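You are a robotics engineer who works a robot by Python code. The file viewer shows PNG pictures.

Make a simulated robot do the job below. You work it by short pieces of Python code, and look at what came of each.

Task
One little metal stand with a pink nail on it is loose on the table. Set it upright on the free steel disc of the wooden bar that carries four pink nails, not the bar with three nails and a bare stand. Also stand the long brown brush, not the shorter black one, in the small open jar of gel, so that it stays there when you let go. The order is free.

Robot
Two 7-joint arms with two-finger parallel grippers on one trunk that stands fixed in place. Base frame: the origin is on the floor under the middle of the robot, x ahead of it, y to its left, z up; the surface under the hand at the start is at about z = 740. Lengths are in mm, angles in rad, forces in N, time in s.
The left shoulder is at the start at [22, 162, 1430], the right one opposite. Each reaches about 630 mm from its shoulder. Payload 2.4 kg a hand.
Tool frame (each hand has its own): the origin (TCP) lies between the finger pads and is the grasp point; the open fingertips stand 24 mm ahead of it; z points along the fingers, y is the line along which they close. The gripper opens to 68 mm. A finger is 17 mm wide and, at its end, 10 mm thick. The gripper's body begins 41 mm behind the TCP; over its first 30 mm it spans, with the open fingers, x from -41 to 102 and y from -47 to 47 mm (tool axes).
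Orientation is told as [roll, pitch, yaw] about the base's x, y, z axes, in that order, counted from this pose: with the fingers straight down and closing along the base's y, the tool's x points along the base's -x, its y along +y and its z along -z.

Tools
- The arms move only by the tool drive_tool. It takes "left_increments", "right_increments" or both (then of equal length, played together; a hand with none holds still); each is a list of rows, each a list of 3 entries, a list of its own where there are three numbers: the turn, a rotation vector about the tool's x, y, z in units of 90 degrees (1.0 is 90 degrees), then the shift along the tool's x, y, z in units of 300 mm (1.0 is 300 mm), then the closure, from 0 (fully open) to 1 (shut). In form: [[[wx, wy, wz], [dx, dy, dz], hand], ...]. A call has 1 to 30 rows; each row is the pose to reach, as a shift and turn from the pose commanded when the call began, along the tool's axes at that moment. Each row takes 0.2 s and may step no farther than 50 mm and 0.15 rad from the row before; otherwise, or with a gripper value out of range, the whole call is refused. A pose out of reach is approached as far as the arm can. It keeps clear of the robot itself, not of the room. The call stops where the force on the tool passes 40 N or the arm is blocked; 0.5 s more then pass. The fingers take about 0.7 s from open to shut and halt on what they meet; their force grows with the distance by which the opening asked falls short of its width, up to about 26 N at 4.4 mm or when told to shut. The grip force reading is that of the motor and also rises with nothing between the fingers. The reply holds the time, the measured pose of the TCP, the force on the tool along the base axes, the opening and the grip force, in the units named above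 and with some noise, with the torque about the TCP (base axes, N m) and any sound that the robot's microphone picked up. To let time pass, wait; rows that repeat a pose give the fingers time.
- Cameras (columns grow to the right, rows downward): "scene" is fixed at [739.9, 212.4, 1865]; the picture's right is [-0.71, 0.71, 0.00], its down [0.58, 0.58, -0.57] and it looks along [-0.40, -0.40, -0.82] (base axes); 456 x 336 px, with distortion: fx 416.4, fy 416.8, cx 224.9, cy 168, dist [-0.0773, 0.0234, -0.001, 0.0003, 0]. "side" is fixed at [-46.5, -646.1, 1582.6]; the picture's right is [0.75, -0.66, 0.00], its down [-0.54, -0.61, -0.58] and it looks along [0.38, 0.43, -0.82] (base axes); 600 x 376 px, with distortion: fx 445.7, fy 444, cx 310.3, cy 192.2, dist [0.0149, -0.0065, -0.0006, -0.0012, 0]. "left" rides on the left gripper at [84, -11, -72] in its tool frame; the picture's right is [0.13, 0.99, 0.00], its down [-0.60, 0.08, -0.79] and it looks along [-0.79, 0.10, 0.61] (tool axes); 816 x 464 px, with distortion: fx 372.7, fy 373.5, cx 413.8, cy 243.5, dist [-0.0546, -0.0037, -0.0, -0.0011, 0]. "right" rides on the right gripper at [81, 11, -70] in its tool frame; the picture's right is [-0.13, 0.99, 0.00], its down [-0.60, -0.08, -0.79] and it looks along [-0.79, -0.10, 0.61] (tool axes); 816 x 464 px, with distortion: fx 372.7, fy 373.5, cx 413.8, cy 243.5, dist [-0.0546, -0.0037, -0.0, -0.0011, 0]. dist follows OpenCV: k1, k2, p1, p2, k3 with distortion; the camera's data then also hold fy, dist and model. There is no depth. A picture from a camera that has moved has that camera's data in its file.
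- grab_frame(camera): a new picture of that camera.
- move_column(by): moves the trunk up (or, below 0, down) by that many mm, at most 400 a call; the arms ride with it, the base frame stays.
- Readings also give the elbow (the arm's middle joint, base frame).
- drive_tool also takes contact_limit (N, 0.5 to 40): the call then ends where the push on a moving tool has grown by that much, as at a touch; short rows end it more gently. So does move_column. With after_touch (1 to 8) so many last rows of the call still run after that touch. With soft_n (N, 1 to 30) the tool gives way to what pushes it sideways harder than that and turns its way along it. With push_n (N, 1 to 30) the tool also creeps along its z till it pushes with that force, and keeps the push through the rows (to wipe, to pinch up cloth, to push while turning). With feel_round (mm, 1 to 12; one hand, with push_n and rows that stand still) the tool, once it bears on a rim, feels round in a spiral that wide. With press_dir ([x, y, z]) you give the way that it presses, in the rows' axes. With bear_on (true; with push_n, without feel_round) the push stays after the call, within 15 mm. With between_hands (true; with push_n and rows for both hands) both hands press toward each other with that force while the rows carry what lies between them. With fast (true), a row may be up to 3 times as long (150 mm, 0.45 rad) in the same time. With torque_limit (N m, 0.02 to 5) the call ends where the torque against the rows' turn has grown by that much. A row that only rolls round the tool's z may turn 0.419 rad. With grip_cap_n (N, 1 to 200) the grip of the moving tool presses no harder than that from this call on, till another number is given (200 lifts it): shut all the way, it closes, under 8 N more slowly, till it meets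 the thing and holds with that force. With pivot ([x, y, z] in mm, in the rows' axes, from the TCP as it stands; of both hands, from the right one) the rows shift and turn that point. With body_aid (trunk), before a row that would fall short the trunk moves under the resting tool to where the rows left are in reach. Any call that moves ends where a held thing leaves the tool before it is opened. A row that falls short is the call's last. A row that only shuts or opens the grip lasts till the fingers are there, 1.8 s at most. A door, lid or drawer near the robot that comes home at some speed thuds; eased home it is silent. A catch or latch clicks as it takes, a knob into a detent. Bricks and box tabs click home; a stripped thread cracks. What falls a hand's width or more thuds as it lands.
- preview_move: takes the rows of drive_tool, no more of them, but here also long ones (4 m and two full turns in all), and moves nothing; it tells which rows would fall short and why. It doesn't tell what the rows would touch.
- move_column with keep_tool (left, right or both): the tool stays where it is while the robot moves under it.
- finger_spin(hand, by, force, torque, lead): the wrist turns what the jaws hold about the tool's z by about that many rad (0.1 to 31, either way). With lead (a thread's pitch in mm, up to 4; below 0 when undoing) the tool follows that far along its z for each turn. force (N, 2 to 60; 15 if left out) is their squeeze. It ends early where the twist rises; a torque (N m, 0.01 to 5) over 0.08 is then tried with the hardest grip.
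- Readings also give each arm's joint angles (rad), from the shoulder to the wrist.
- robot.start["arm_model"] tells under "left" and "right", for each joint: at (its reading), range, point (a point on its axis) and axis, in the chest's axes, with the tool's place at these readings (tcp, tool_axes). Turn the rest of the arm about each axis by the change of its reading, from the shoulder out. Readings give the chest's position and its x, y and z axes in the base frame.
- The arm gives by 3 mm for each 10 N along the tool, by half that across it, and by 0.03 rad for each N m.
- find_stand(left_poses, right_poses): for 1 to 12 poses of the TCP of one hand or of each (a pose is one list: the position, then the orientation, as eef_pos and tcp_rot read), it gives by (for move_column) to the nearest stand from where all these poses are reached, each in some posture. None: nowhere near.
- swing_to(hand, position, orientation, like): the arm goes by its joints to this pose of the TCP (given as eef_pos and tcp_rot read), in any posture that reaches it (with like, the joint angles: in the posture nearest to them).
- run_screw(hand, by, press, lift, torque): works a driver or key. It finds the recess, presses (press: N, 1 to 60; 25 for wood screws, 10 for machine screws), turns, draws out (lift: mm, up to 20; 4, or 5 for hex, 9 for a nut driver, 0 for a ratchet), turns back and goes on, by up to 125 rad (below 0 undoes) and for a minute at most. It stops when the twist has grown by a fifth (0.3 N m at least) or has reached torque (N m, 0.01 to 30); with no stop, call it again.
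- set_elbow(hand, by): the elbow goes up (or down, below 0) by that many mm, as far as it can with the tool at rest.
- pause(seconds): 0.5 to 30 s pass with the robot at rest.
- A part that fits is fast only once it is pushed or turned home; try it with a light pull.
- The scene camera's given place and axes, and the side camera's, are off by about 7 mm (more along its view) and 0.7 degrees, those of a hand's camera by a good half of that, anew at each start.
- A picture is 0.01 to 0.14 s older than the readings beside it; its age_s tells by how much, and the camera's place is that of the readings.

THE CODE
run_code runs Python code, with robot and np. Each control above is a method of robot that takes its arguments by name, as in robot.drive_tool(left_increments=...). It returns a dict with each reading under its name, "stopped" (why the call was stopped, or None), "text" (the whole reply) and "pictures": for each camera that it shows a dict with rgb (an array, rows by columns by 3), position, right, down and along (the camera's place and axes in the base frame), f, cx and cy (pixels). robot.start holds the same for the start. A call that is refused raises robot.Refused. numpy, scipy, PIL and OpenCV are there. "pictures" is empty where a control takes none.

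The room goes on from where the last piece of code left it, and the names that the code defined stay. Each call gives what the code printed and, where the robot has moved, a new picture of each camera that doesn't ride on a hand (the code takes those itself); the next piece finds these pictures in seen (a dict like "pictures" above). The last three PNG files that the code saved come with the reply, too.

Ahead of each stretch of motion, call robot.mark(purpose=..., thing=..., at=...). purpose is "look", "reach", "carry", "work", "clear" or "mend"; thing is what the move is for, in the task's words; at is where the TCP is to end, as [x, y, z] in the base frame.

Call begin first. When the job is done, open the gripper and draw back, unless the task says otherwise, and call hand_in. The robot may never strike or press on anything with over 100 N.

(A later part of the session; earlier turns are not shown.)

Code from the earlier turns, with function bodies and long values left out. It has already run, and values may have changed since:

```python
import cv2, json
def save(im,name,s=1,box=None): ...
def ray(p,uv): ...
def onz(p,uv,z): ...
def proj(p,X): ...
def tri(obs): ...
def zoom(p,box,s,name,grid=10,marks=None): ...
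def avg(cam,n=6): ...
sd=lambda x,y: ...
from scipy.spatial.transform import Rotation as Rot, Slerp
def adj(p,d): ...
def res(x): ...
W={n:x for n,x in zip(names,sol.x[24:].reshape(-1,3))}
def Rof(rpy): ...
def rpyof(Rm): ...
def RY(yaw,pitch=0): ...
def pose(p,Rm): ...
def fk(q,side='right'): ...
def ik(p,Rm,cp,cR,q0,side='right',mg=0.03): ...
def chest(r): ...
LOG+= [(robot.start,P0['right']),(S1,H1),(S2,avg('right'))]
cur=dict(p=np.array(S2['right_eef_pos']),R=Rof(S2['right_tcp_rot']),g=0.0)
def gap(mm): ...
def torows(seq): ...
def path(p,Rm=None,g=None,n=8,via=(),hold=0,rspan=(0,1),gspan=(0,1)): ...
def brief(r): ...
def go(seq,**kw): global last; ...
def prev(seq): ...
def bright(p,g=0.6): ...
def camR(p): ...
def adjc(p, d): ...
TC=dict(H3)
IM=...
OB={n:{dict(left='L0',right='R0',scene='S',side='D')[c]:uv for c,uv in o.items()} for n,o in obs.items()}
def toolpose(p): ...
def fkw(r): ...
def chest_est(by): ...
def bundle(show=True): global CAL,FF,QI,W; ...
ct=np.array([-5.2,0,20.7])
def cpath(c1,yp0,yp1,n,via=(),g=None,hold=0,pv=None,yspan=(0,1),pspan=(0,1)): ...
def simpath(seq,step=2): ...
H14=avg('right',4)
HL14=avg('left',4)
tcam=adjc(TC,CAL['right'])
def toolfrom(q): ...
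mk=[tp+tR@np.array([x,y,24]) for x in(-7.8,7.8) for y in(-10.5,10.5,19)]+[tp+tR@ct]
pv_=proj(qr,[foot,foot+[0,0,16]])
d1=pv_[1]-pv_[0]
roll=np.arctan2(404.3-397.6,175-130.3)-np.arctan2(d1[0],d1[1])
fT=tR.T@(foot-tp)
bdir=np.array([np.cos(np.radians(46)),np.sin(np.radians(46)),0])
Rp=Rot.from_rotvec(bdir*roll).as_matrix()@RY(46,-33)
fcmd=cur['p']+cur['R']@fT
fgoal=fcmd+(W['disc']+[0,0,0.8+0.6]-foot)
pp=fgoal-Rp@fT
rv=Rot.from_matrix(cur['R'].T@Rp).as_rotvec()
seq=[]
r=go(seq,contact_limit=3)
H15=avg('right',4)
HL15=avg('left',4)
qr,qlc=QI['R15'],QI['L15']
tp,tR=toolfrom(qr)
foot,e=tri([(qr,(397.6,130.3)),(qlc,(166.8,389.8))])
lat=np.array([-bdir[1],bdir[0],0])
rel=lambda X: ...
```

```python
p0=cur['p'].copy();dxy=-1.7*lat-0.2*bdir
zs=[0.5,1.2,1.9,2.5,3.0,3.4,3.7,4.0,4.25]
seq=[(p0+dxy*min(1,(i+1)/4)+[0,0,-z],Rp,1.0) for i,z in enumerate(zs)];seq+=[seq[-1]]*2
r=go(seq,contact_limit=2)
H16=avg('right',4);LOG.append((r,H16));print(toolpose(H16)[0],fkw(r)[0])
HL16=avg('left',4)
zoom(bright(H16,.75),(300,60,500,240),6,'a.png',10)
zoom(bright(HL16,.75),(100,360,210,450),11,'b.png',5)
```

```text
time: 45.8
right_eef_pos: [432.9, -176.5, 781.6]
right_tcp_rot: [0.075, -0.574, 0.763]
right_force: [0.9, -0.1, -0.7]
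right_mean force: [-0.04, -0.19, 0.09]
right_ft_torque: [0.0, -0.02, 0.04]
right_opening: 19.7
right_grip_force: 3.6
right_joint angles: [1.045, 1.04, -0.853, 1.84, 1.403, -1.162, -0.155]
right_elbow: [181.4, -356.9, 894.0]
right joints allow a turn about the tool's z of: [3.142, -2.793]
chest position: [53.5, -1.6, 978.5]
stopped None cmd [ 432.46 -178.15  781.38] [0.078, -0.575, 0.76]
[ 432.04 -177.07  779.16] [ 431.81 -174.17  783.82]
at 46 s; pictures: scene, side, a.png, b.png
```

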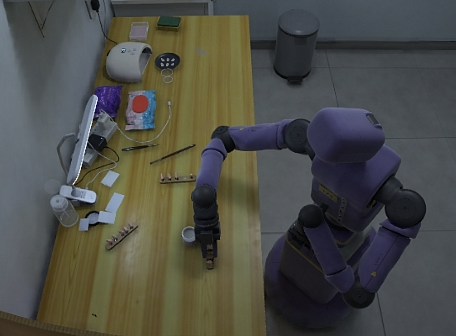

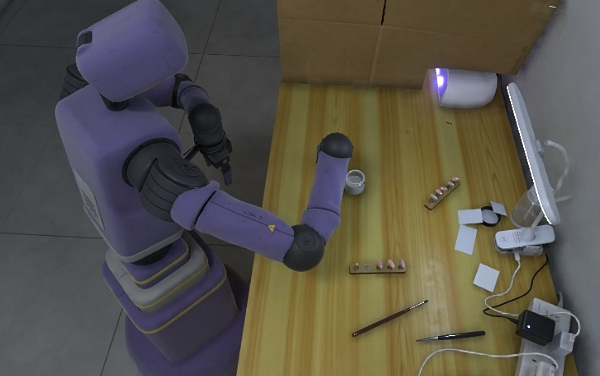

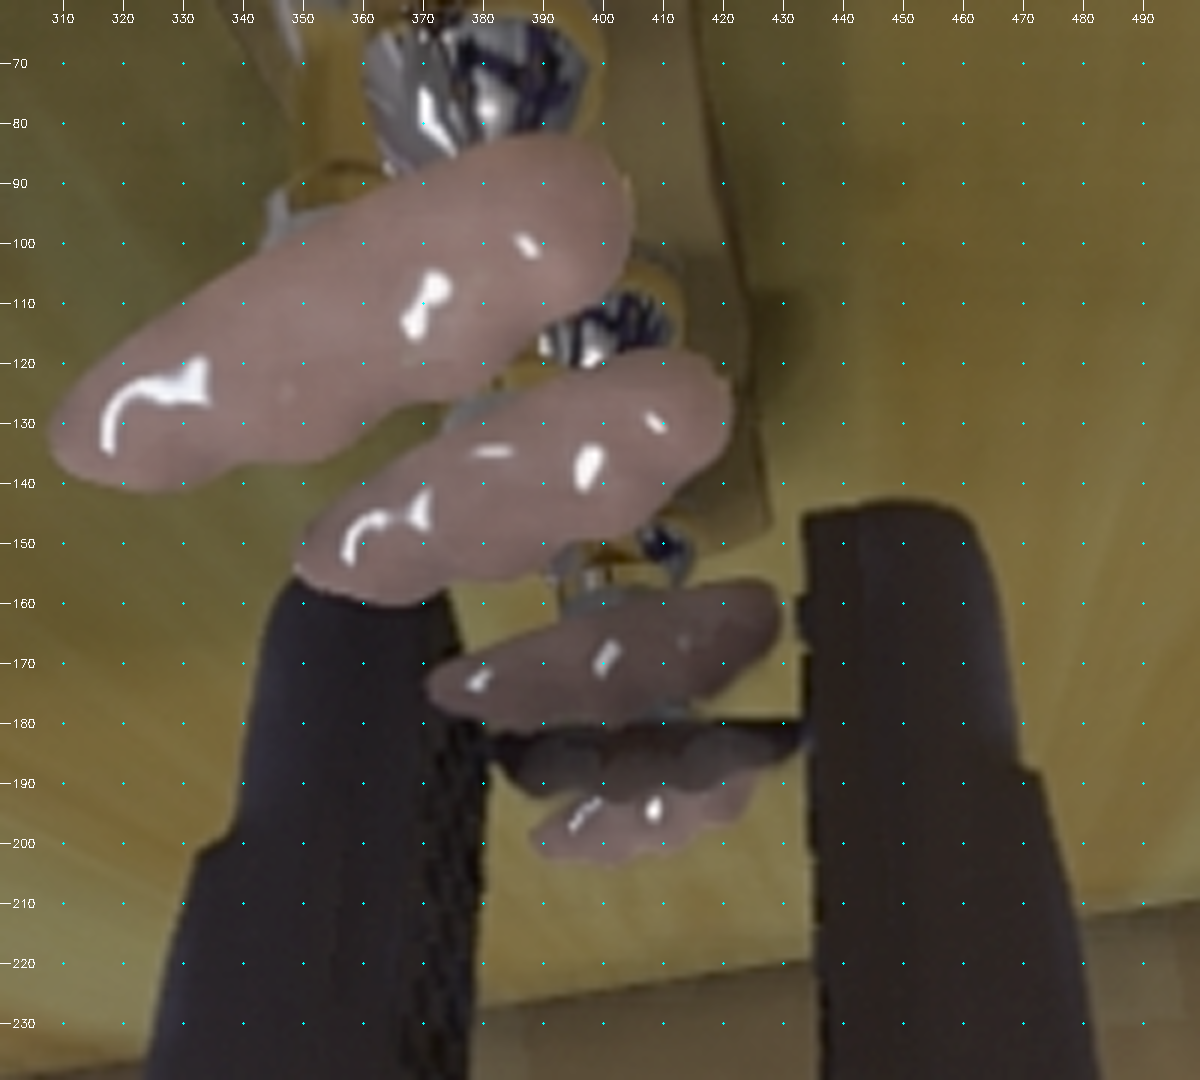

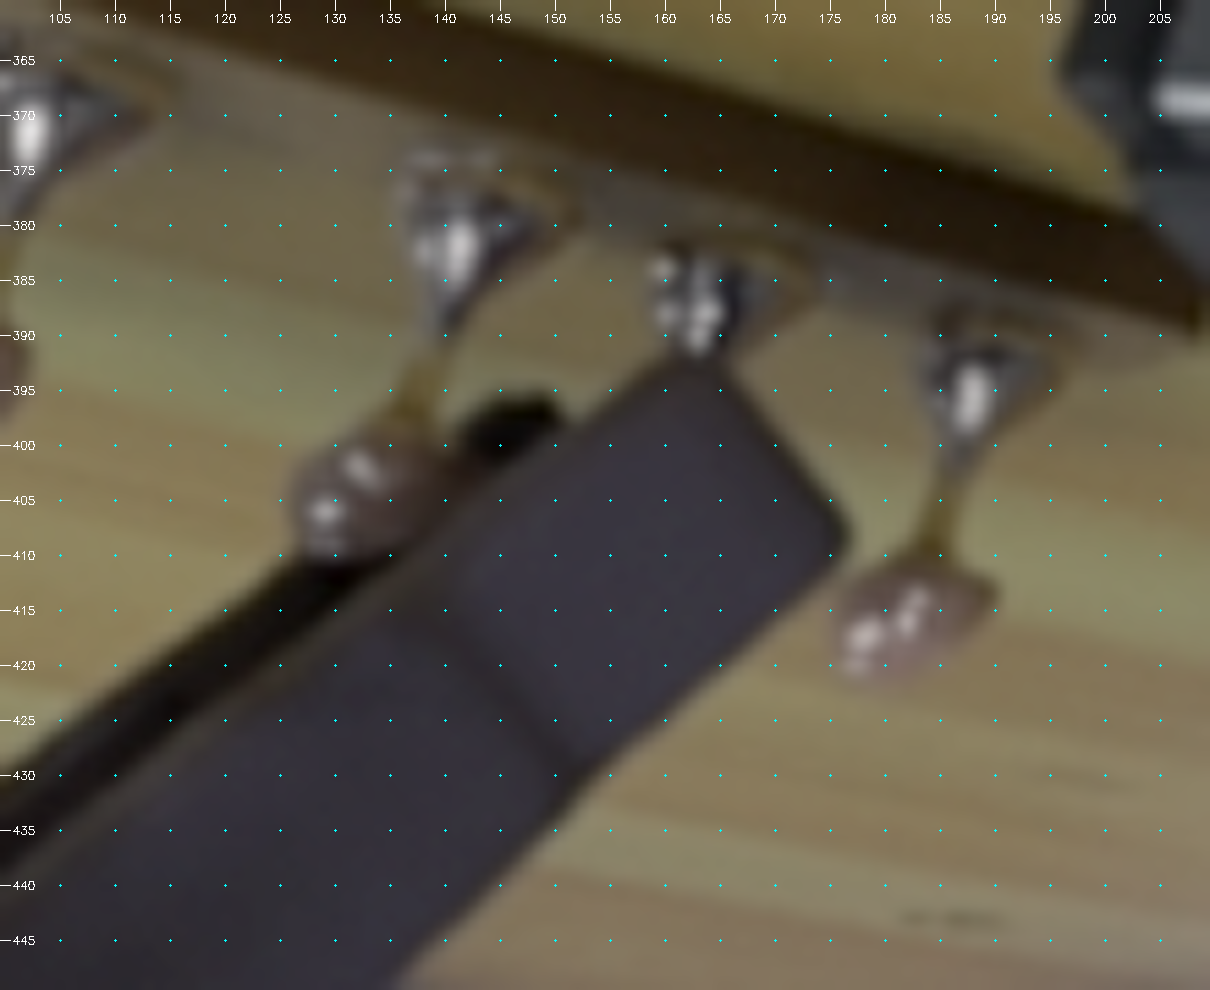

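```python
def shift(a,b,box,srch=12):
    x0,y0,x1,y1=box;s=8
    A=cv2.resize(a['rgb'][y0:y1,x0:x1],None,fx=s,fy=s,interpolation=cv2.INTER_CUBIC)
    B=cv2.resize(b['rgb'][y0-srch:y1+srch,x0-srch:x1+srch],None,fx=s,fy=s,interpolation=cv2.INTER_CUBIC)
    m=cv2.matchTemplate(B,A,cv2.TM_CCOEFF_NORMED);_,v,_,l=cv2.minMaxLoc(m);return np.array(l)/s-srch,round(v,2)
print('jar',shift(HL15,HL16,(8,350,50,425),5),'bar',shift(HL15,HL16,(60,335,125,402),5),'n5',shift(HL15,HL16,(179,385,198,420),5),'finger',shift(HL15,HL16,(152,396,175,412),9),'foot',shift(HL15,HL16,(159,390,174,400),9))
sh=shift(HL15,HL16,(60,335,125,402),5)[0]
IM['R16']=('right',H16);IM['L16']=('left',HL16)
OB['n3tip']['R16']=(370.5,174.3);OB['n3back']['R16']=(429.7,163);OB['barc']['R16']=(428,146.8);OB['n3']['R16']=(400.3,168.5);OB['n2']['R16']=(386.3,138.8)
for n in('n3','n5','disc'):OB[n]['L16']=tuple(np.array(OB[n]['L15'])+sh)
bundle(False);qr,qlc=QI['R16'],QI['L16'];tp,tR=toolfrom(qr)
foot,e=tri([(qr,(397.6,130.3)),(qlc,np.array((166.8,389.8))+shift(HL15,HL16,(152,396,175,412),9)[0])])
print(foot,e,rel(foot),rel(tp+tR@fT),'ct',rel(tp+tR@ct))
```

```text
jar (array([0., 0.]), 1.0) bar (array([0.62, 0.12]), 0.99) n5 (array([0.75, 0.12]), 0.96) finger (array([-0.62, -6.25]), 0.93) foot (array([-0.88, -5.25]), 0.71)
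[ 440.47 -167.57  746.08] [0.1, 0.1] [-1.29 -0.34  0.77] [-1.21 -0.37  1.05] ct [ 2.01  0.39 19.45]
at 46 s; pictures: none, as the robot has not moved
```

```python
p0=cur['p'].copy()
robot.mark(purpose='clear',thing='metal stand with a pink nail',at=(p0+[0,0,35]).round(1).tolist())
seq=[(p0,Rp,gap(32))]*2+[(p0+[0,0,z],Rp,gap(32)) for z in(3,10,20,30,35)]
r=go(seq)
H17=avg('right',4);LOG.append((r,H17));HL17=avg('left',4)
zoom(bright(H17,.75),(300,0,500,200),5,'a.png',10)
zoom(bright(HL17,.75),(40,330,220,450),7,'b.png',10)
```

```text
time: 48.0
right_eef_pos: [436.3, -174.5, 815.0]
right_tcp_rot: [0.08, -0.574, 0.759]
right_force: [0.5, 0.0, 0.4]
right_ft_torque: [0.01, -0.01, 0.0]
right_opening: 31.5
right_grip_force: 0.0
right_joint angles: [1.129, 1.035, -0.822, 1.855, 1.447, -1.262, -0.117]
right_elbow: [194.0, -358.6, 910.0]
right joints allow a turn about the tool's z of: [3.142, -2.793]
chest position: [53.5, -1.6, 978.5]
stopped None cmd [ 432.46 -178.15  816.38] [0.078, -0.575, 0.76]
at 48 s; pictures: scene, side, a.png, b.png
```

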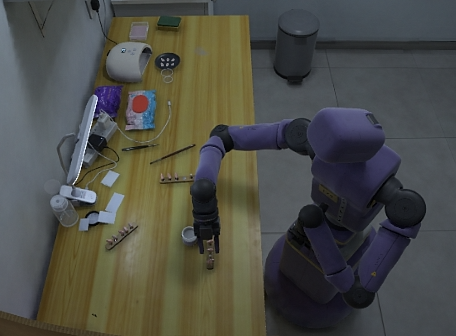

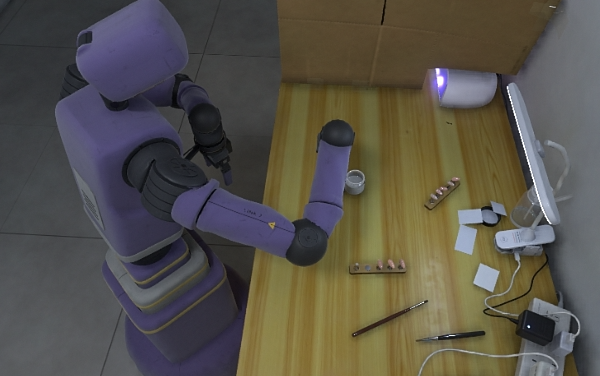

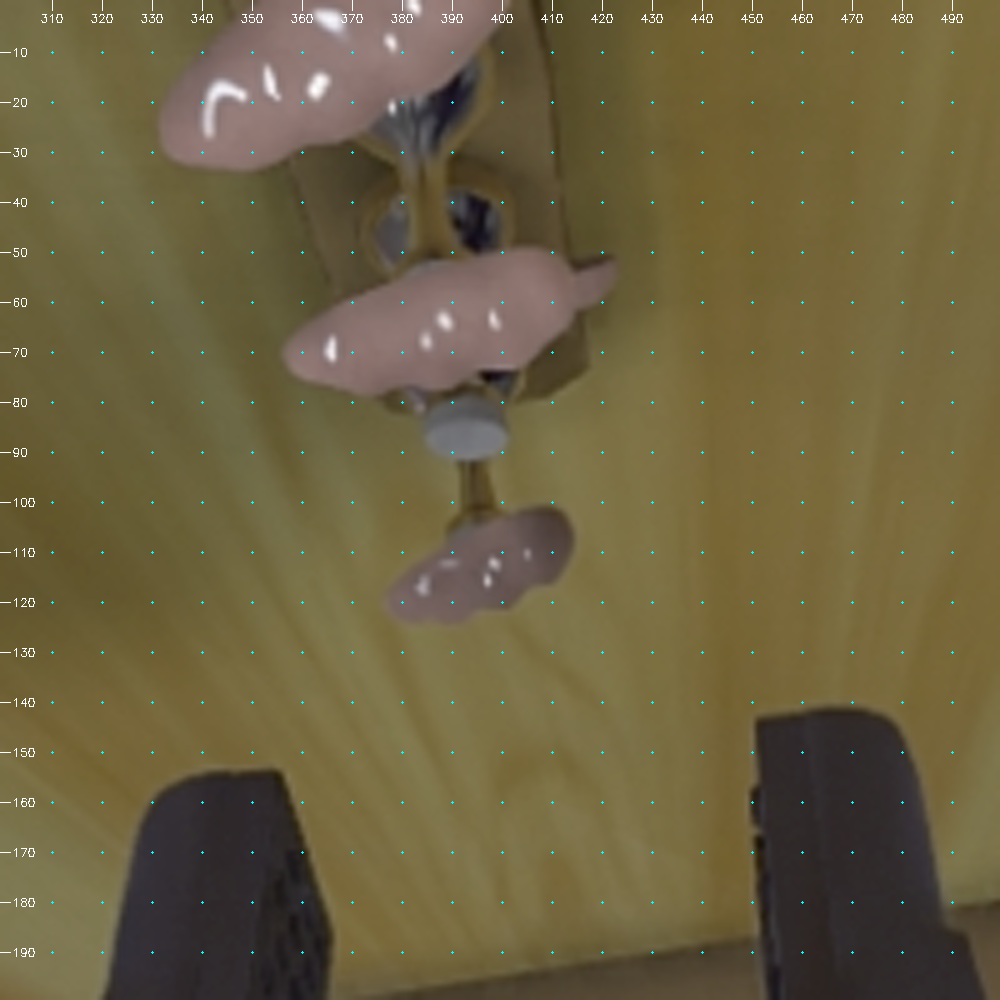

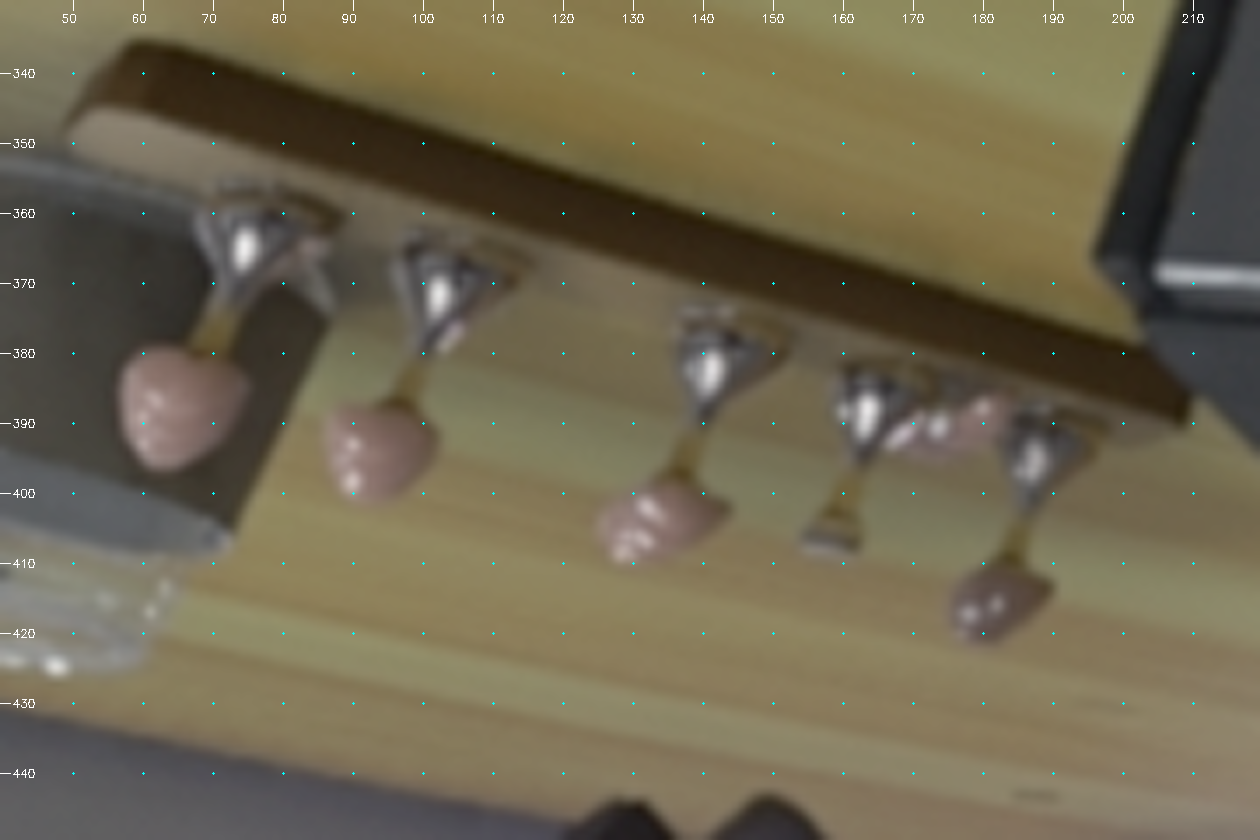

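```python
q17=adjc(H17,CAL['right']);print(rel(tri([(q17,(422.5,52.5)),(qlc,(183,387))])[0]))
def unrel(a,l,h): return W['disc']+a*bdir+l*lat+[0,0,h]
off=cur['p']-toolpose(H17)[0];print(off)
Rv=RY(46,-8);ct2=np.array([-4.5,0,20.5])
pt=unrel(7.5,2,36)-Rv@ct2+[-1,-2,1.5]
seq=path(pt,Rv,gap(32),n=8,hold=1);simpath(seq,4);prev(seq)
robot.mark(purpose='mend',thing='pink nail that came off the stand',at=(pt-[0,0,31]).round(1).tolist())
r=go(seq)
H18=avg('right',6);LOG.append((r,H18));HL18=avg('left',6)
zoom(bright(H18,.75),(345,55,465,195),8,'a.png',5)
zoom(bright(HL18,.75),(120,365,210,455),12,'b.png',5)
```

```text
[ 6.44 14.22  3.93]
[-0.58 -4.37  2.68]
0 tcp [ 433. -178.  816.] q [ 1.14  1.04 -0.83  1.84  1.46 -1.27 -0.13] 0.0 el [ 192. -358.  909.] cam [ 347. -267.  819.]
4 tcp [ 437. -170.  807.] q [ 1.36  0.89 -1.05  1.72  1.38 -1.53 -0.05] 0.0 el [ 231. -332.  921.] cam [ 355. -256.  844.]
8 tcp [ 439. -167.  802.] q [ 1.46  0.8  -1.16  1.63  1.37 -1.63 -0.03] 0.0 el [ 248. -316.  929.] cam [ 361. -248.  855.]
every row is in reach
time: 50.1
right_eef_pos: [439.5, -165.1, 801.9]
right_tcp_rot: [0.002, -0.142, 0.801]
right_force: [-1.3, 0.4, -0.3]
right_ft_torque: [0.03, 0.0, 0.0]
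right_opening: 31.5
right_grip_force: 0.1
right_joint angles: [1.37, 0.761, -1.023, 1.642, 1.302, -1.703, -0.037]
right_elbow: [249.0, -313.5, 915.9]
right joints allow a turn about the tool's z of: [3.142, -2.967]
chest position: [53.0, -1.5, 979.9]
stopped None cmd [ 438.81 -166.89  802.49] [-0.0, -0.14, 0.803]
at 50 s; pictures: scene, side, a.png, b.png
```

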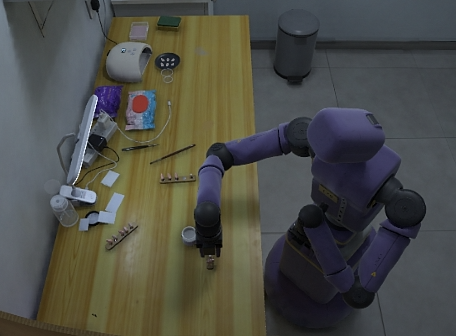

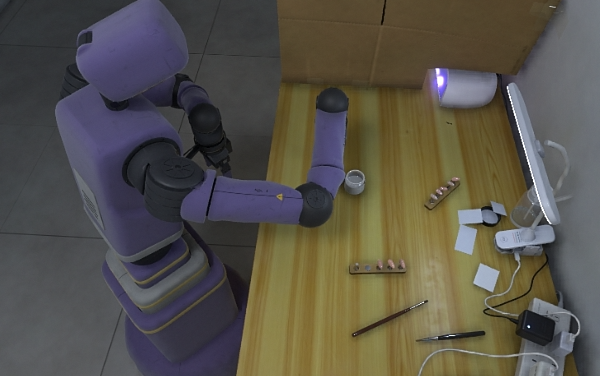

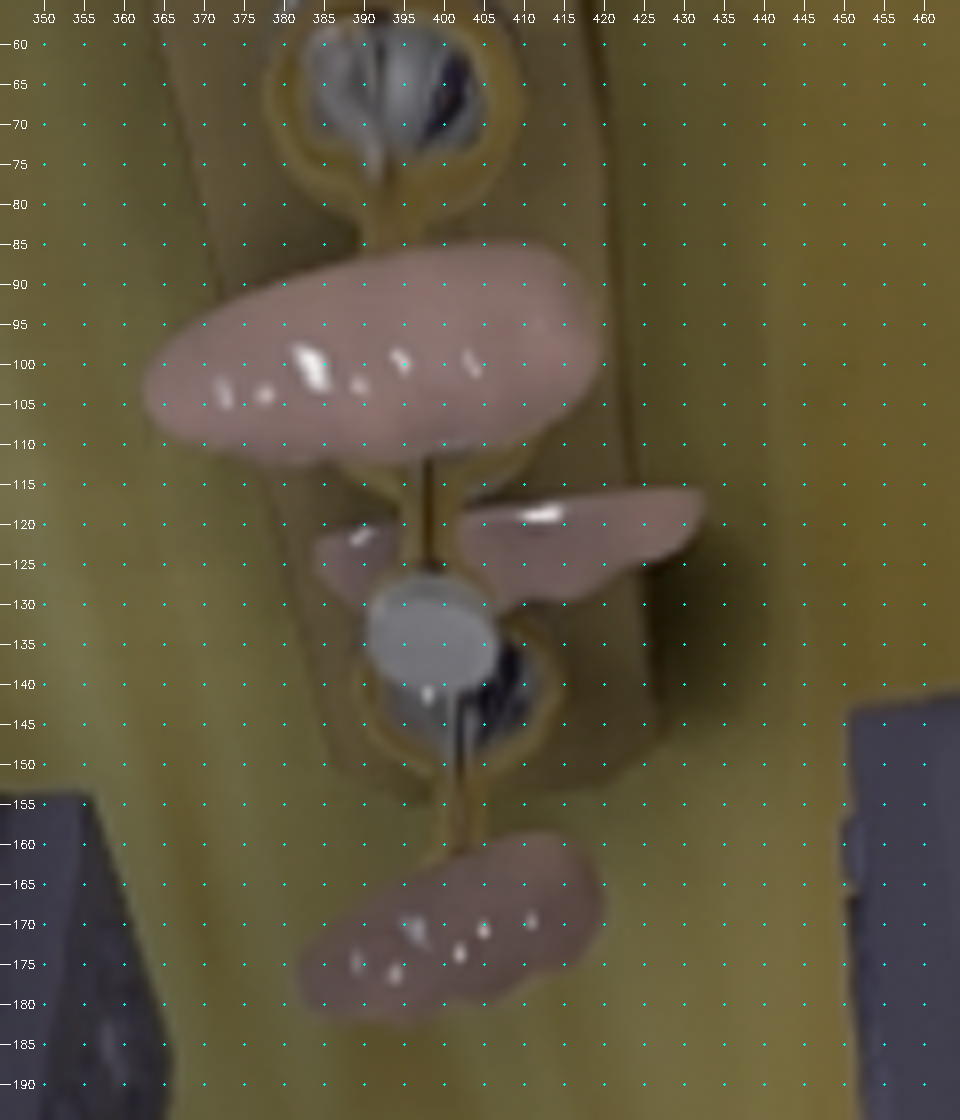

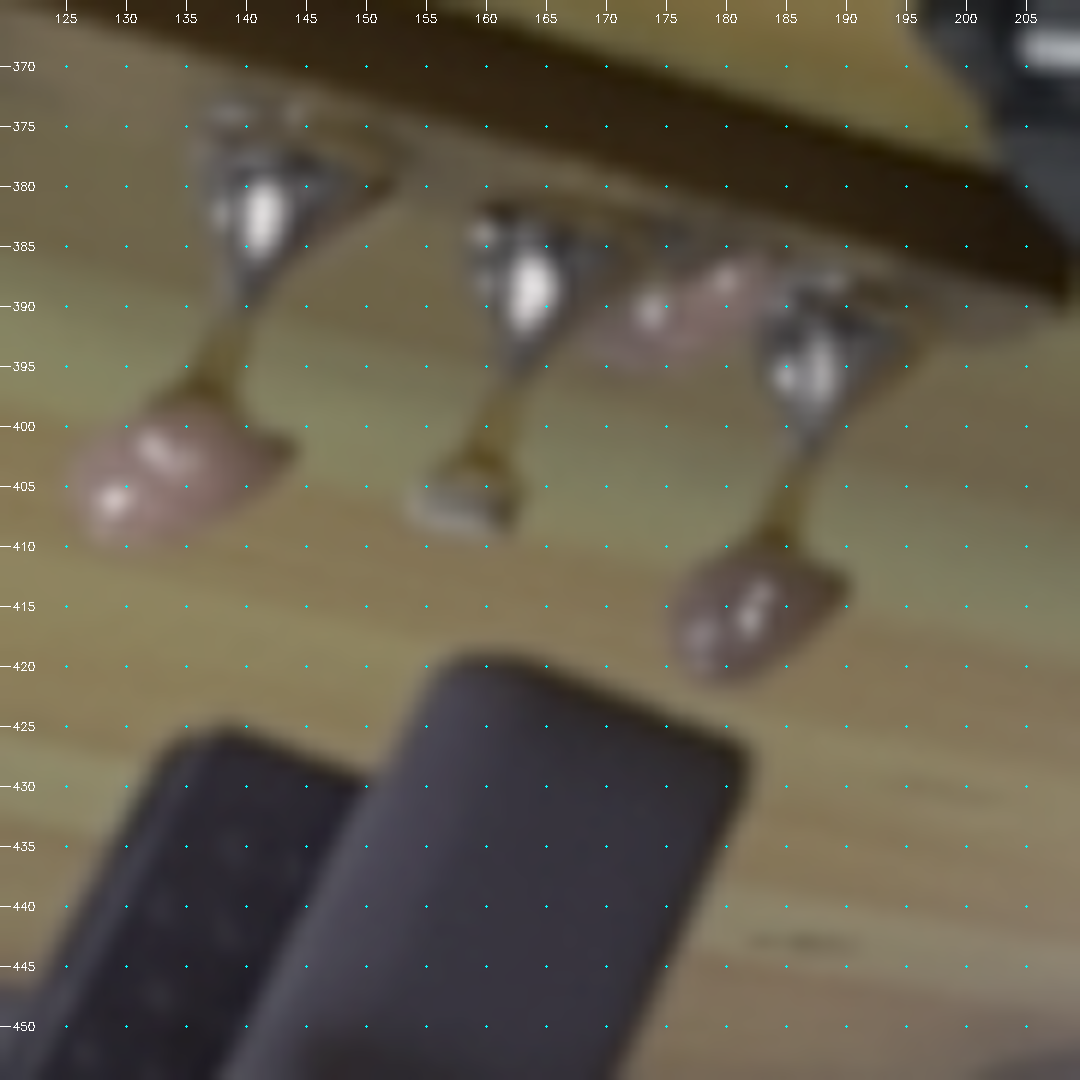

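```python
IM['R17']=('right',H17);IM['R18']=('right',H18);IM['L18']=('left',HL18)
print(shift(HL16,HL18,(60,335,125,402),5))
for n in('n3','n5'):OB[n]['L18']=OB[n]['L16']
OB['n3tip'].update(R18=(362.3,103.3),R17=(356,70.5));OB['n3back'].update(R18=(419.7,97),R17=(414.5,58));OB['barc'].update(R18=(427.2,147.5),R17=(417.5,73))
OB['n3'].update(R18=(392,98.7),R17=(385.7,63.8));OB['n5'].update(R18=(401.3,170.8),R17=(395.7,113))
OB['pad']={'R18':(398.7,134.2),'R17':(392.8,87.5),'L18':(158,407.3)}
OB['n5tip']={'R18':(381.5,177.5),'R17':(376.3,120.5),'R14':(382,126.5)}
bundle(False);qr,qlc=QI['R18'],QI['L18'];tp,tR=toolfrom(qr)
for n in('pad','n3tip','n3back','n5','n5tip','barc'):print(n,rel(W[n]))
print('tip',rel(tri([(qr,(432.5,117)),(QI['R17'],(422.7,52.3))])[0]))
for h in(2.5,3.5,4.5):
    a=onz(qr,(432.5,117),W['disc'][2]+h);b=onz(qr,(383.7,123),W['disc'][2]+h);print(h,rel(a),rel(b),np.linalg.norm(a-b),proj(qlc,[a,b]).ravel())
print('tcp',rel(tp),np.degrees(rpyof(tR)),cur['p']-tp)
print('n5 near edge',[rel(onz(qr,uv,W['disc'][2]+18.5)) for uv in[(385,171.5),(392,165.5),(400,161.5),(411,158.5)]])
print('bar edge',rel(onz(qr,(378.5,122),W['disc'][2]-.3)),rel(onz(qr,(424.7,122),W['disc'][2]-.3)))
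mk=[tp+tR@np.array([x,y,24]) for x in(-8.5,8.5) for y in(-16.4,16.4,25)]
zoom(bright(HL18,.75),(120,365,210,455),12,'b.png',5,proj(qlc,mk))
```

```text
(array([0.12, 0.12]), 0.99)
pad [-1.04  0.19 18.9 ]
n3tip [-18.29  -9.14  20.41]
n3back [-17.47   9.84  19.59]
n5 [18.12 -1.91 19.9 ]
n5tip [ 19.66 -10.54  21.12]
barc [28.33  9.06 -1.19]
tip [ 6.96 12.91  2.81]
2.5 [ 7.23 12.98  2.5 ] [ 7.39 -7.42  2.5 ] 20.4017121282717 [184.02 385.58 172.69 390.12]
3.5 [ 6.33 13.    3.5 ] [ 6.49 -7.23  3.5 ] 20.231127104745877 [182.41 386.59 171.2  391.07]
4.5 [ 5.43 13.03  4.5 ] [ 5.59 -7.03  4.5 ] 20.06054208122007 [180.79 387.61 169.7  392.03]
tcp [-1.45  2.08 55.14] [ 0.28 -8.08 45.88] [ 0.37 -1.12  1.85]
n5 near edge [array([19.18, -8.96, 18.5 ]), array([15.94, -5.38, 18.5 ]), array([14.06, -1.74, 18.5 ]), array([12.99,  2.93, 18.5 ])]
bar edge [  9.03 -10.04  -0.3 ] [11.99  9.38 -0.3 ]
at 50 s; pictures: b.png
```

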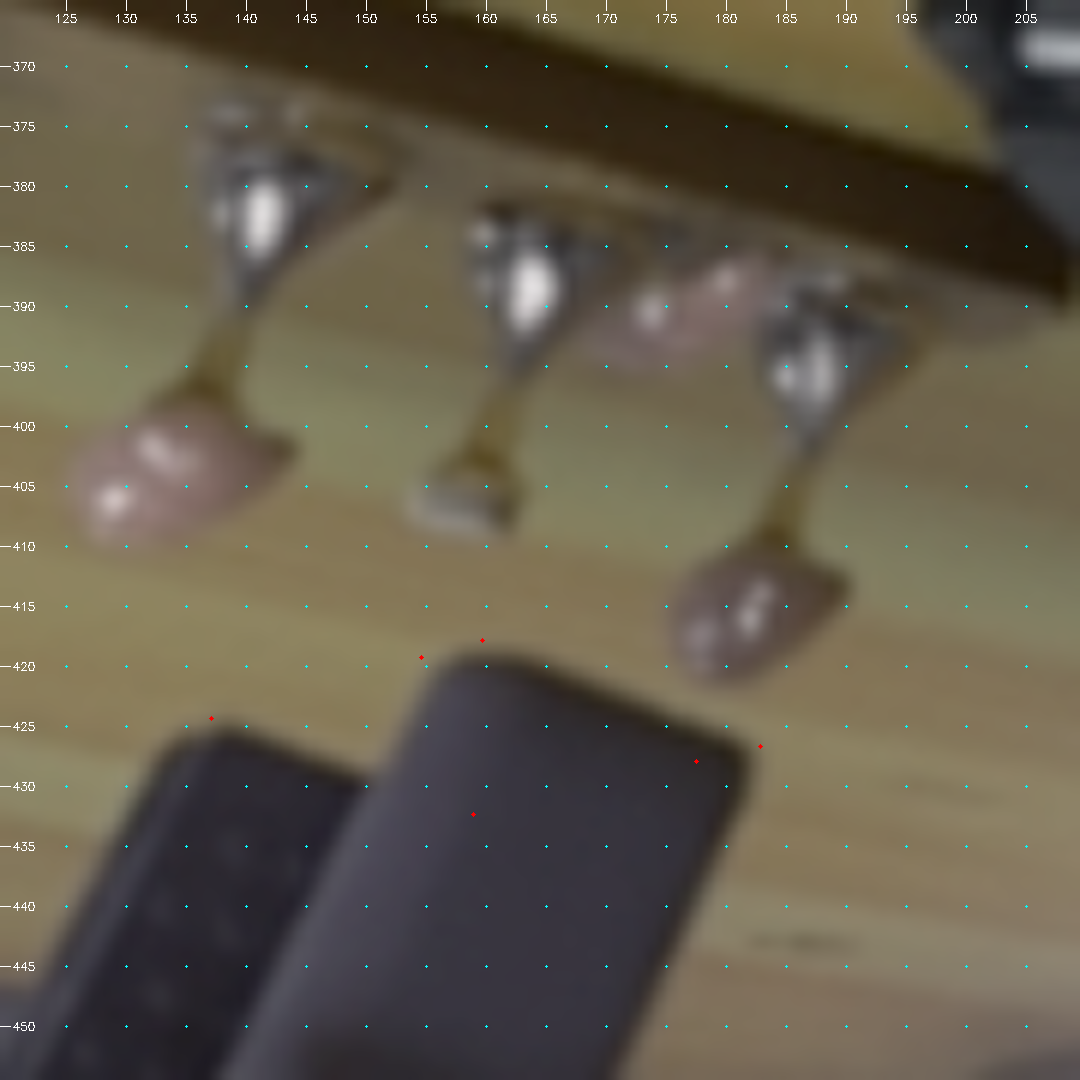

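```python
ct2=np.array([-2.0,0,20.7]);Rv=RY(46,3)
off=cur['p']-tp
pg2=unrel(6.8,2.9,3.0)-Rv@ct2+off
seq=path(pg2+[0,0,7],Rv,gap(24),n=9,via=[[pg2[0],pg2[1],cur['p'][2]-2],pg2+[0,0,24]],rspan=(0,0.45),gspan=(0,0.3))
for p_,R_,g_ in seq: print(rel(p_-off+R_@[-8.5,-12,24]),rel(p_-off+R_@[8.5,-12,24]))
prev(seq)
robot.mark(purpose='mend',thing='pink nail that came off the stand',at=pg2.round(1).tolist())
r=go(seq,contact_limit=3)
H19=avg('right',6);LOG.append((r,H19));HL19=avg('left',6)
zoom(bright(H19,.7),(345,105,465,245),8,'a.png',5)
zoom(bright(HL19,.75),(120,365,210,455),12,'b.png',5)
```

```text
[10.71 -9.84 32.16] [-6.16 -9.84 30.04]
[11.52 -9.65 31.02] [-5.42 -9.65 29.56]
[12.1  -9.43 29.01] [-4.89 -9.43 28.52]
[12.01 -9.26 25.97] [-4.98 -9.26 26.62]
[12.59 -9.16 22.16] [-4.39 -9.16 23.05]
[12.99 -9.11 17.38] [-3.99 -9.11 18.27]
[13.1  -9.1  12.26] [-3.87 -9.1  13.15]
[13.12 -9.1   8.07] [-3.86 -9.1   8.96]
[13.12 -9.1   6.36] [-3.86 -9.1   7.25]
every row is in reach
time: 52.3
right_eef_pos: [444.8, -159.0, 778.1]
right_tcp_rot: [-0.002, 0.049, 0.803]
right_force: [0.6, -0.1, -0.4]
right_ft_torque: [-0.02, 0.0, -0.01]
right_opening: 24.7
right_grip_force: 0.0
right_joint angles: [1.408, 0.614, -1.124, 1.452, 1.241, -1.805, -0.063]
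right_elbow: [265.9, -279.2, 911.4]
right joints allow a turn about the tool's z of: [3.142, -2.967]
chest position: [53.1, -1.3, 979.9]
stopped None cmd [ 443.32 -161.05  778.13] [-0.0, 0.052, 0.803]
at 52 s; pictures: scene, side, a.png, b.png
```

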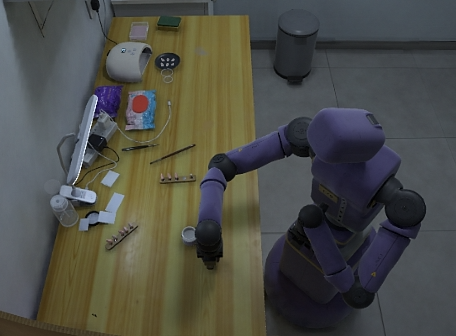

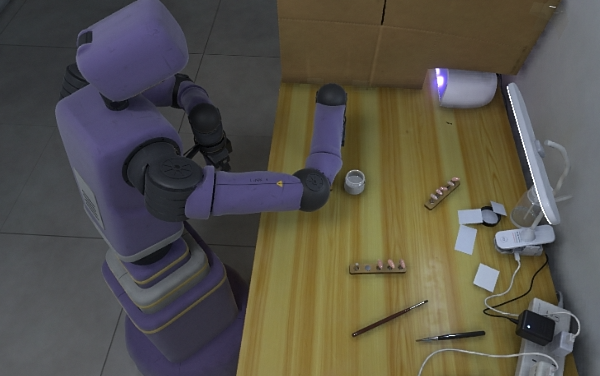

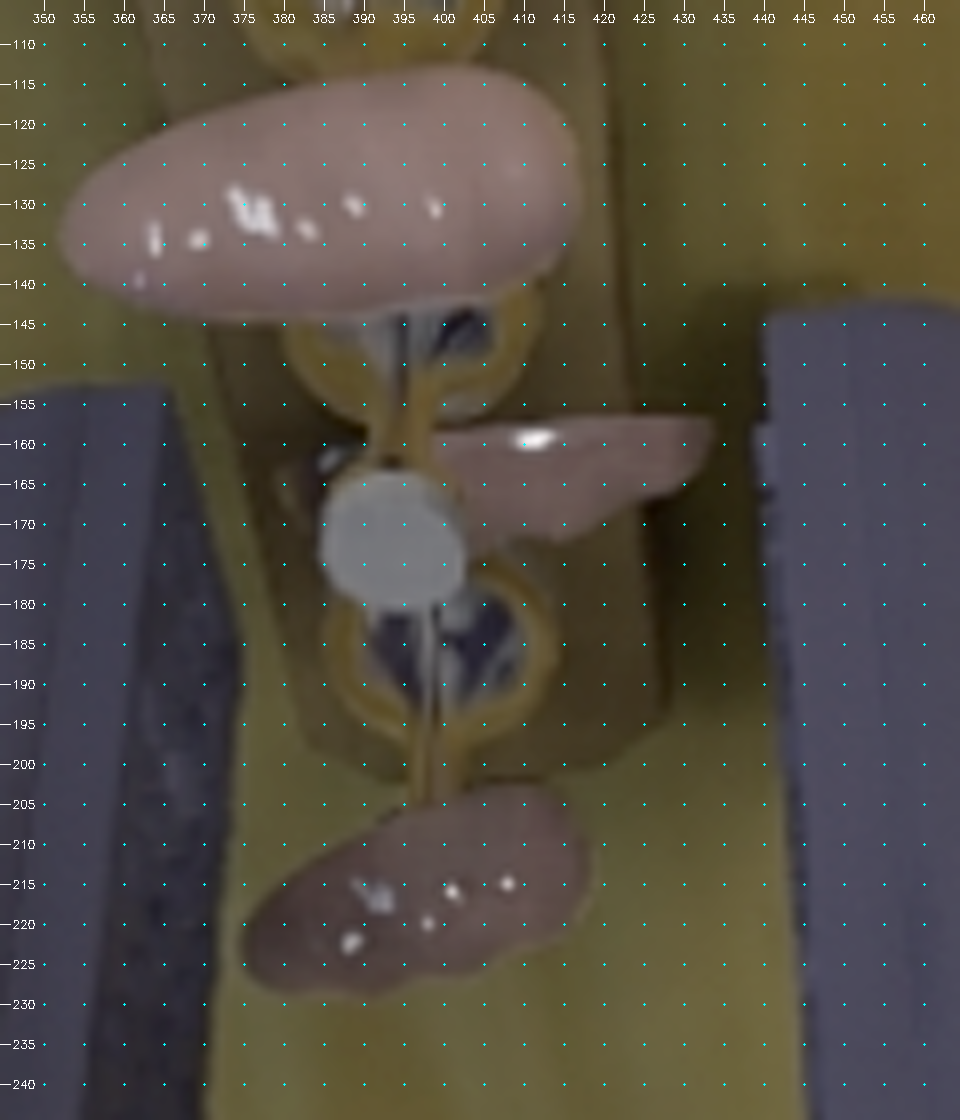

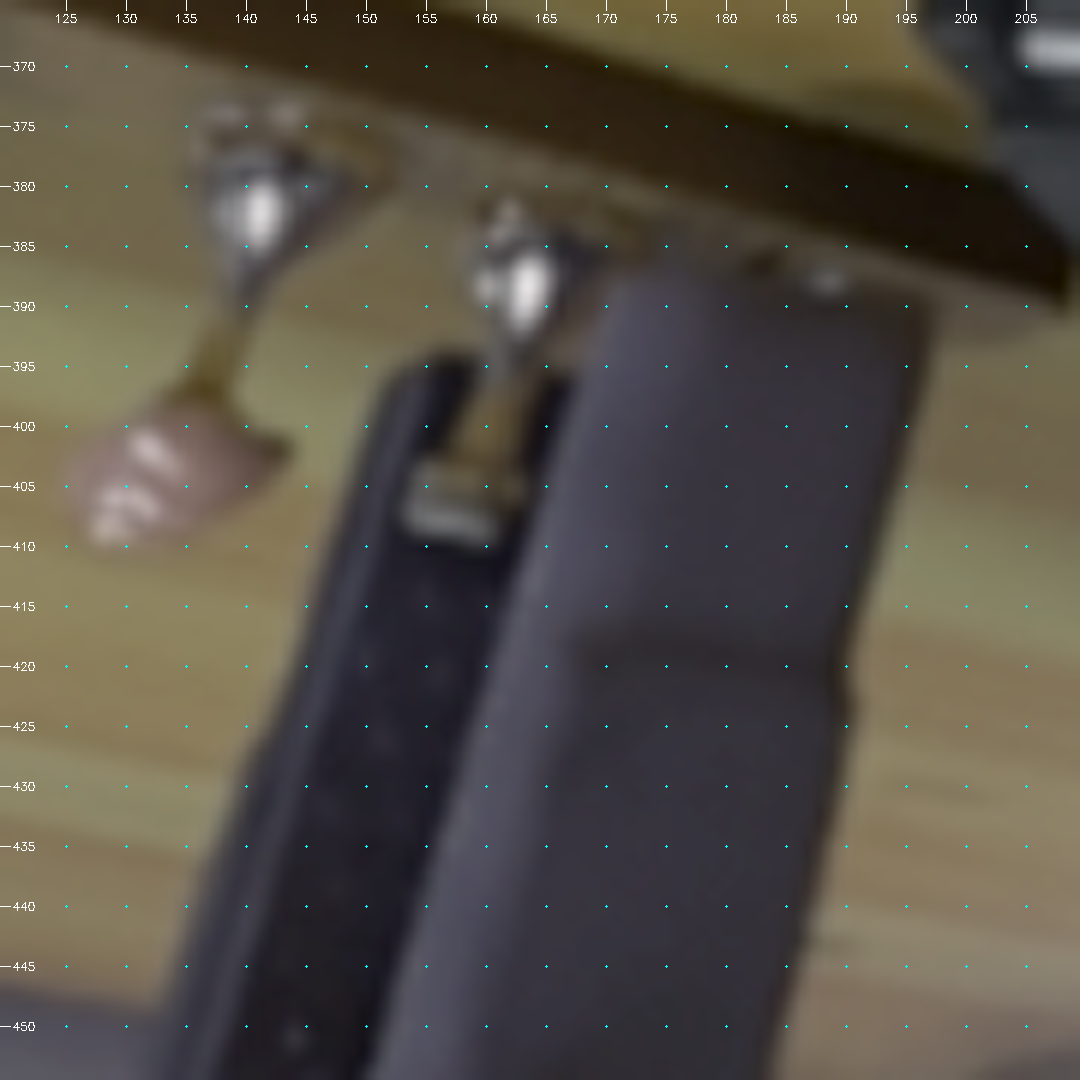

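```python
IM['R19']=('right',H19)
OB['n3tip']['R19']=(352,134);OB['n3back']['R19']=(417.3,128);OB['barc']['R19']=(428.3,194);OB['n3']['R19']=(386,128.8);OB['n5']['R19']=(397.3,215.8);OB['pad']['R19']=(393.5,172.5);OB['n5tip']['R19']=(374.3,223)
OB['ltip']={'R17':(422.7,52.3),'R18':(432.5,117),'R19':(433.6,158)};OB['lback']={'R18':(383.7,123),'R19':(379,164.5)}
W['lback']=unrel(6.8,-7.3,3)
bundle(False);qr=QI['R19'];tp,tR=toolfrom(qr)
for n in('pad','ltip','lback','n3tip','n3back','barc'):print(n,rel(W[n]))
print('ct',rel(tp+tR@ct2),np.degrees(rpyof(tR)),cur['p']-tp,[rel(tp+tR@[-8.5,y,24]) for y in(-12.35,12.35)])
print(rel(onz(qr,(379,164.5),W['disc'][2]+3)),rel(onz(qr,(433.6,158),W['disc'][2]+3)),'bar',rel(onz(qr,(376,170),W['disc'][2]-.8)))
print(proj(qlc,[tp+tR@np.array([x,y,24]) for x in(-8.5,8.5) for y in(-13,13,21.5)]))
```

```text
pad [-1.07  0.15 18.94]
ltip [ 6.96 12.95  2.82]
lback [ 7.62 -7.56  2.35]
n3tip [-18.08  -9.2   20.33]
n3back [-17.08   9.85  19.43]
barc [28.14  9.06 -1.11]
ct [ 7.69  2.9  10.18] [ 0.04  2.71 45.82] [-0.14 -1.63  1.65] [array([13.98, -9.47,  6.57]), array([14.06, 15.23,  6.59])]
[ 7.15 -7.49  3.  ] [ 6.8  13.05  3.  ] bar [ 12.52 -10.03  -0.8 ]
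[[177.58 398.01]
 [192.66 392.74]
 [197.94 390.88]
 [155.5  393.57]
 [169.86 387.94]
 [174.91 385.95]]
at 52 s; pictures: none, as the robot has not moved
```

```python
p0=cur['p'].copy();dxy=-0.5*bdir+0.1*lat
zs=[1,2.4,3.8,4.9,5.7,6.3,6.7]
seq=[(p0+dxy*min(1,(i+1)/3)+[0,0,-z],Rv,cur['g']) for i,z in enumerate(zs)]
r=go(seq,contact_limit=2)
H20=avg('right',4);LOG.append((r,H20));HL20=avg('left',4)
zoom(bright(H20,.7),(345,105,465,245),8,'a.png',5)
zoom(bright(HL20,.75),(120,365,210,455),12,'b.png',5)
```

```text
time: 54.5
right_eef_pos: [443.3, -158.8, 772.3]
right_tcp_rot: [-0.002, 0.047, 0.803]
right_force: [0.5, 0.8, -0.4]
right_ft_torque: [0.02, 0.01, -0.01]
right_opening: 24.7
right_grip_force: 0.1
right_joint angles: [1.393, 0.62, -1.127, 1.456, 1.232, -1.791, -0.065]
right_elbow: [265.0, -282.6, 908.0]
right joints allow a turn about the tool's z of: [3.142, -2.967]
chest position: [53.1, -1.3, 979.9]
stopped in row 7 (right hand): the force on the tool changed by as much as was asked; the commanded pose now lies on the row's line, as far along as the tool got
stopped stopped in row 7 (right hand): the force on the tool changed by as much as was asked; the commanded pose now lies on the row's line, as far along as the tool got cmd [ 443.3 -158.8  772.3] [-0.002, 0.047, 0.803]
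at 54 s; pictures: scene, side, a.png, b.png
```

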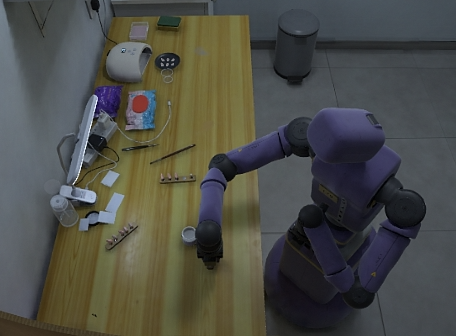

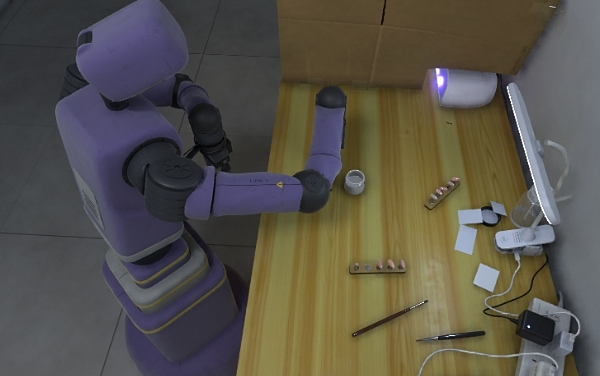

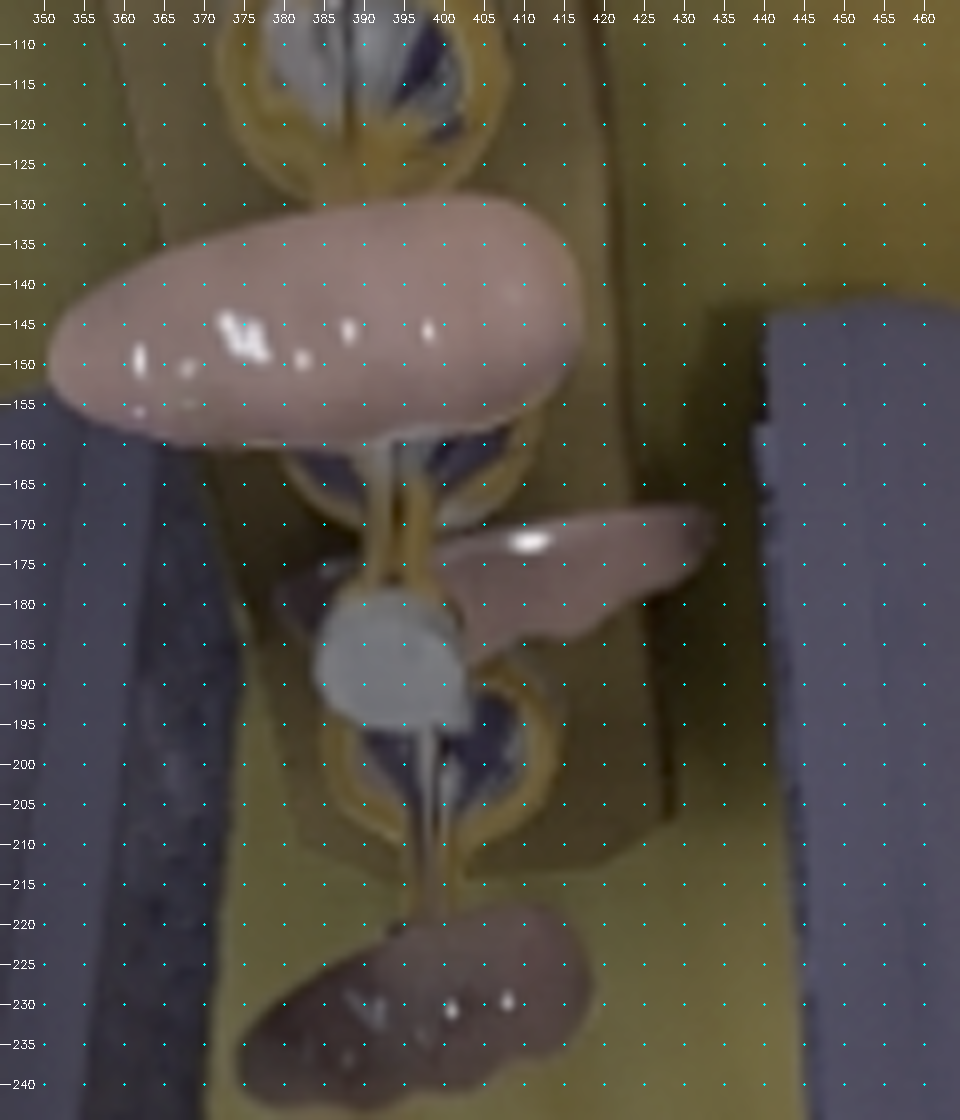

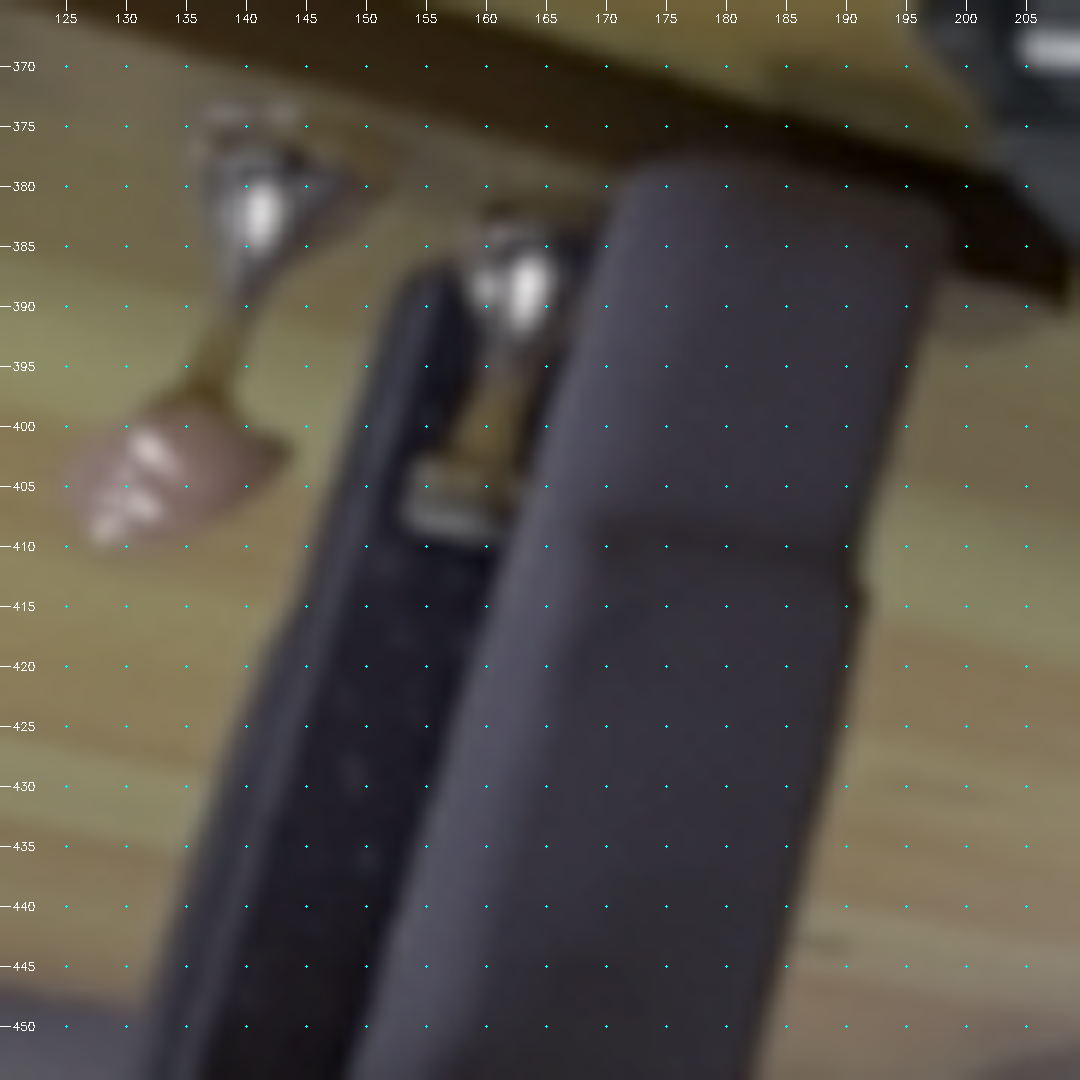

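```python
cur['p']=p0+dxy+[0,0,-6.2];cur['R']=Rv
r=go([(cur['p']+[0,0,0.1],Rv,1.0)]*3,grip_cap_n=3)
H21=avg('right',4);LOG.append((r,H21));HL21=avg('left',4)
zoom(bright(H21,.6),(345,105,465,245),8,'a.png',5)
```

```text
time: 55.6
right_eef_pos: [443.7, -158.5, 772.4]
right_tcp_rot: [-0.001, 0.047, 0.803]
right_force: [-1.2, 0.0, -0.5]
right_mean force: [-0.14, -0.44, -0.17]
right_ft_torque: [-0.01, 0.03, 0.02]
right_opening: 19.8
right_grip_force: 1.9
right_joint angles: [1.395, 0.616, -1.126, 1.449, 1.234, -1.791, -0.066]
right_elbow: [265.6, -283.4, 910.0]
right joints allow a turn about the tool's z of: [3.142, -2.967]
chest position: [53.1, -1.3, 979.9]
stopped None cmd [ 442.9  -161.34  772.03] [0.0, 0.052, 0.803]
at 56 s; pictures: scene, side, a.png
```

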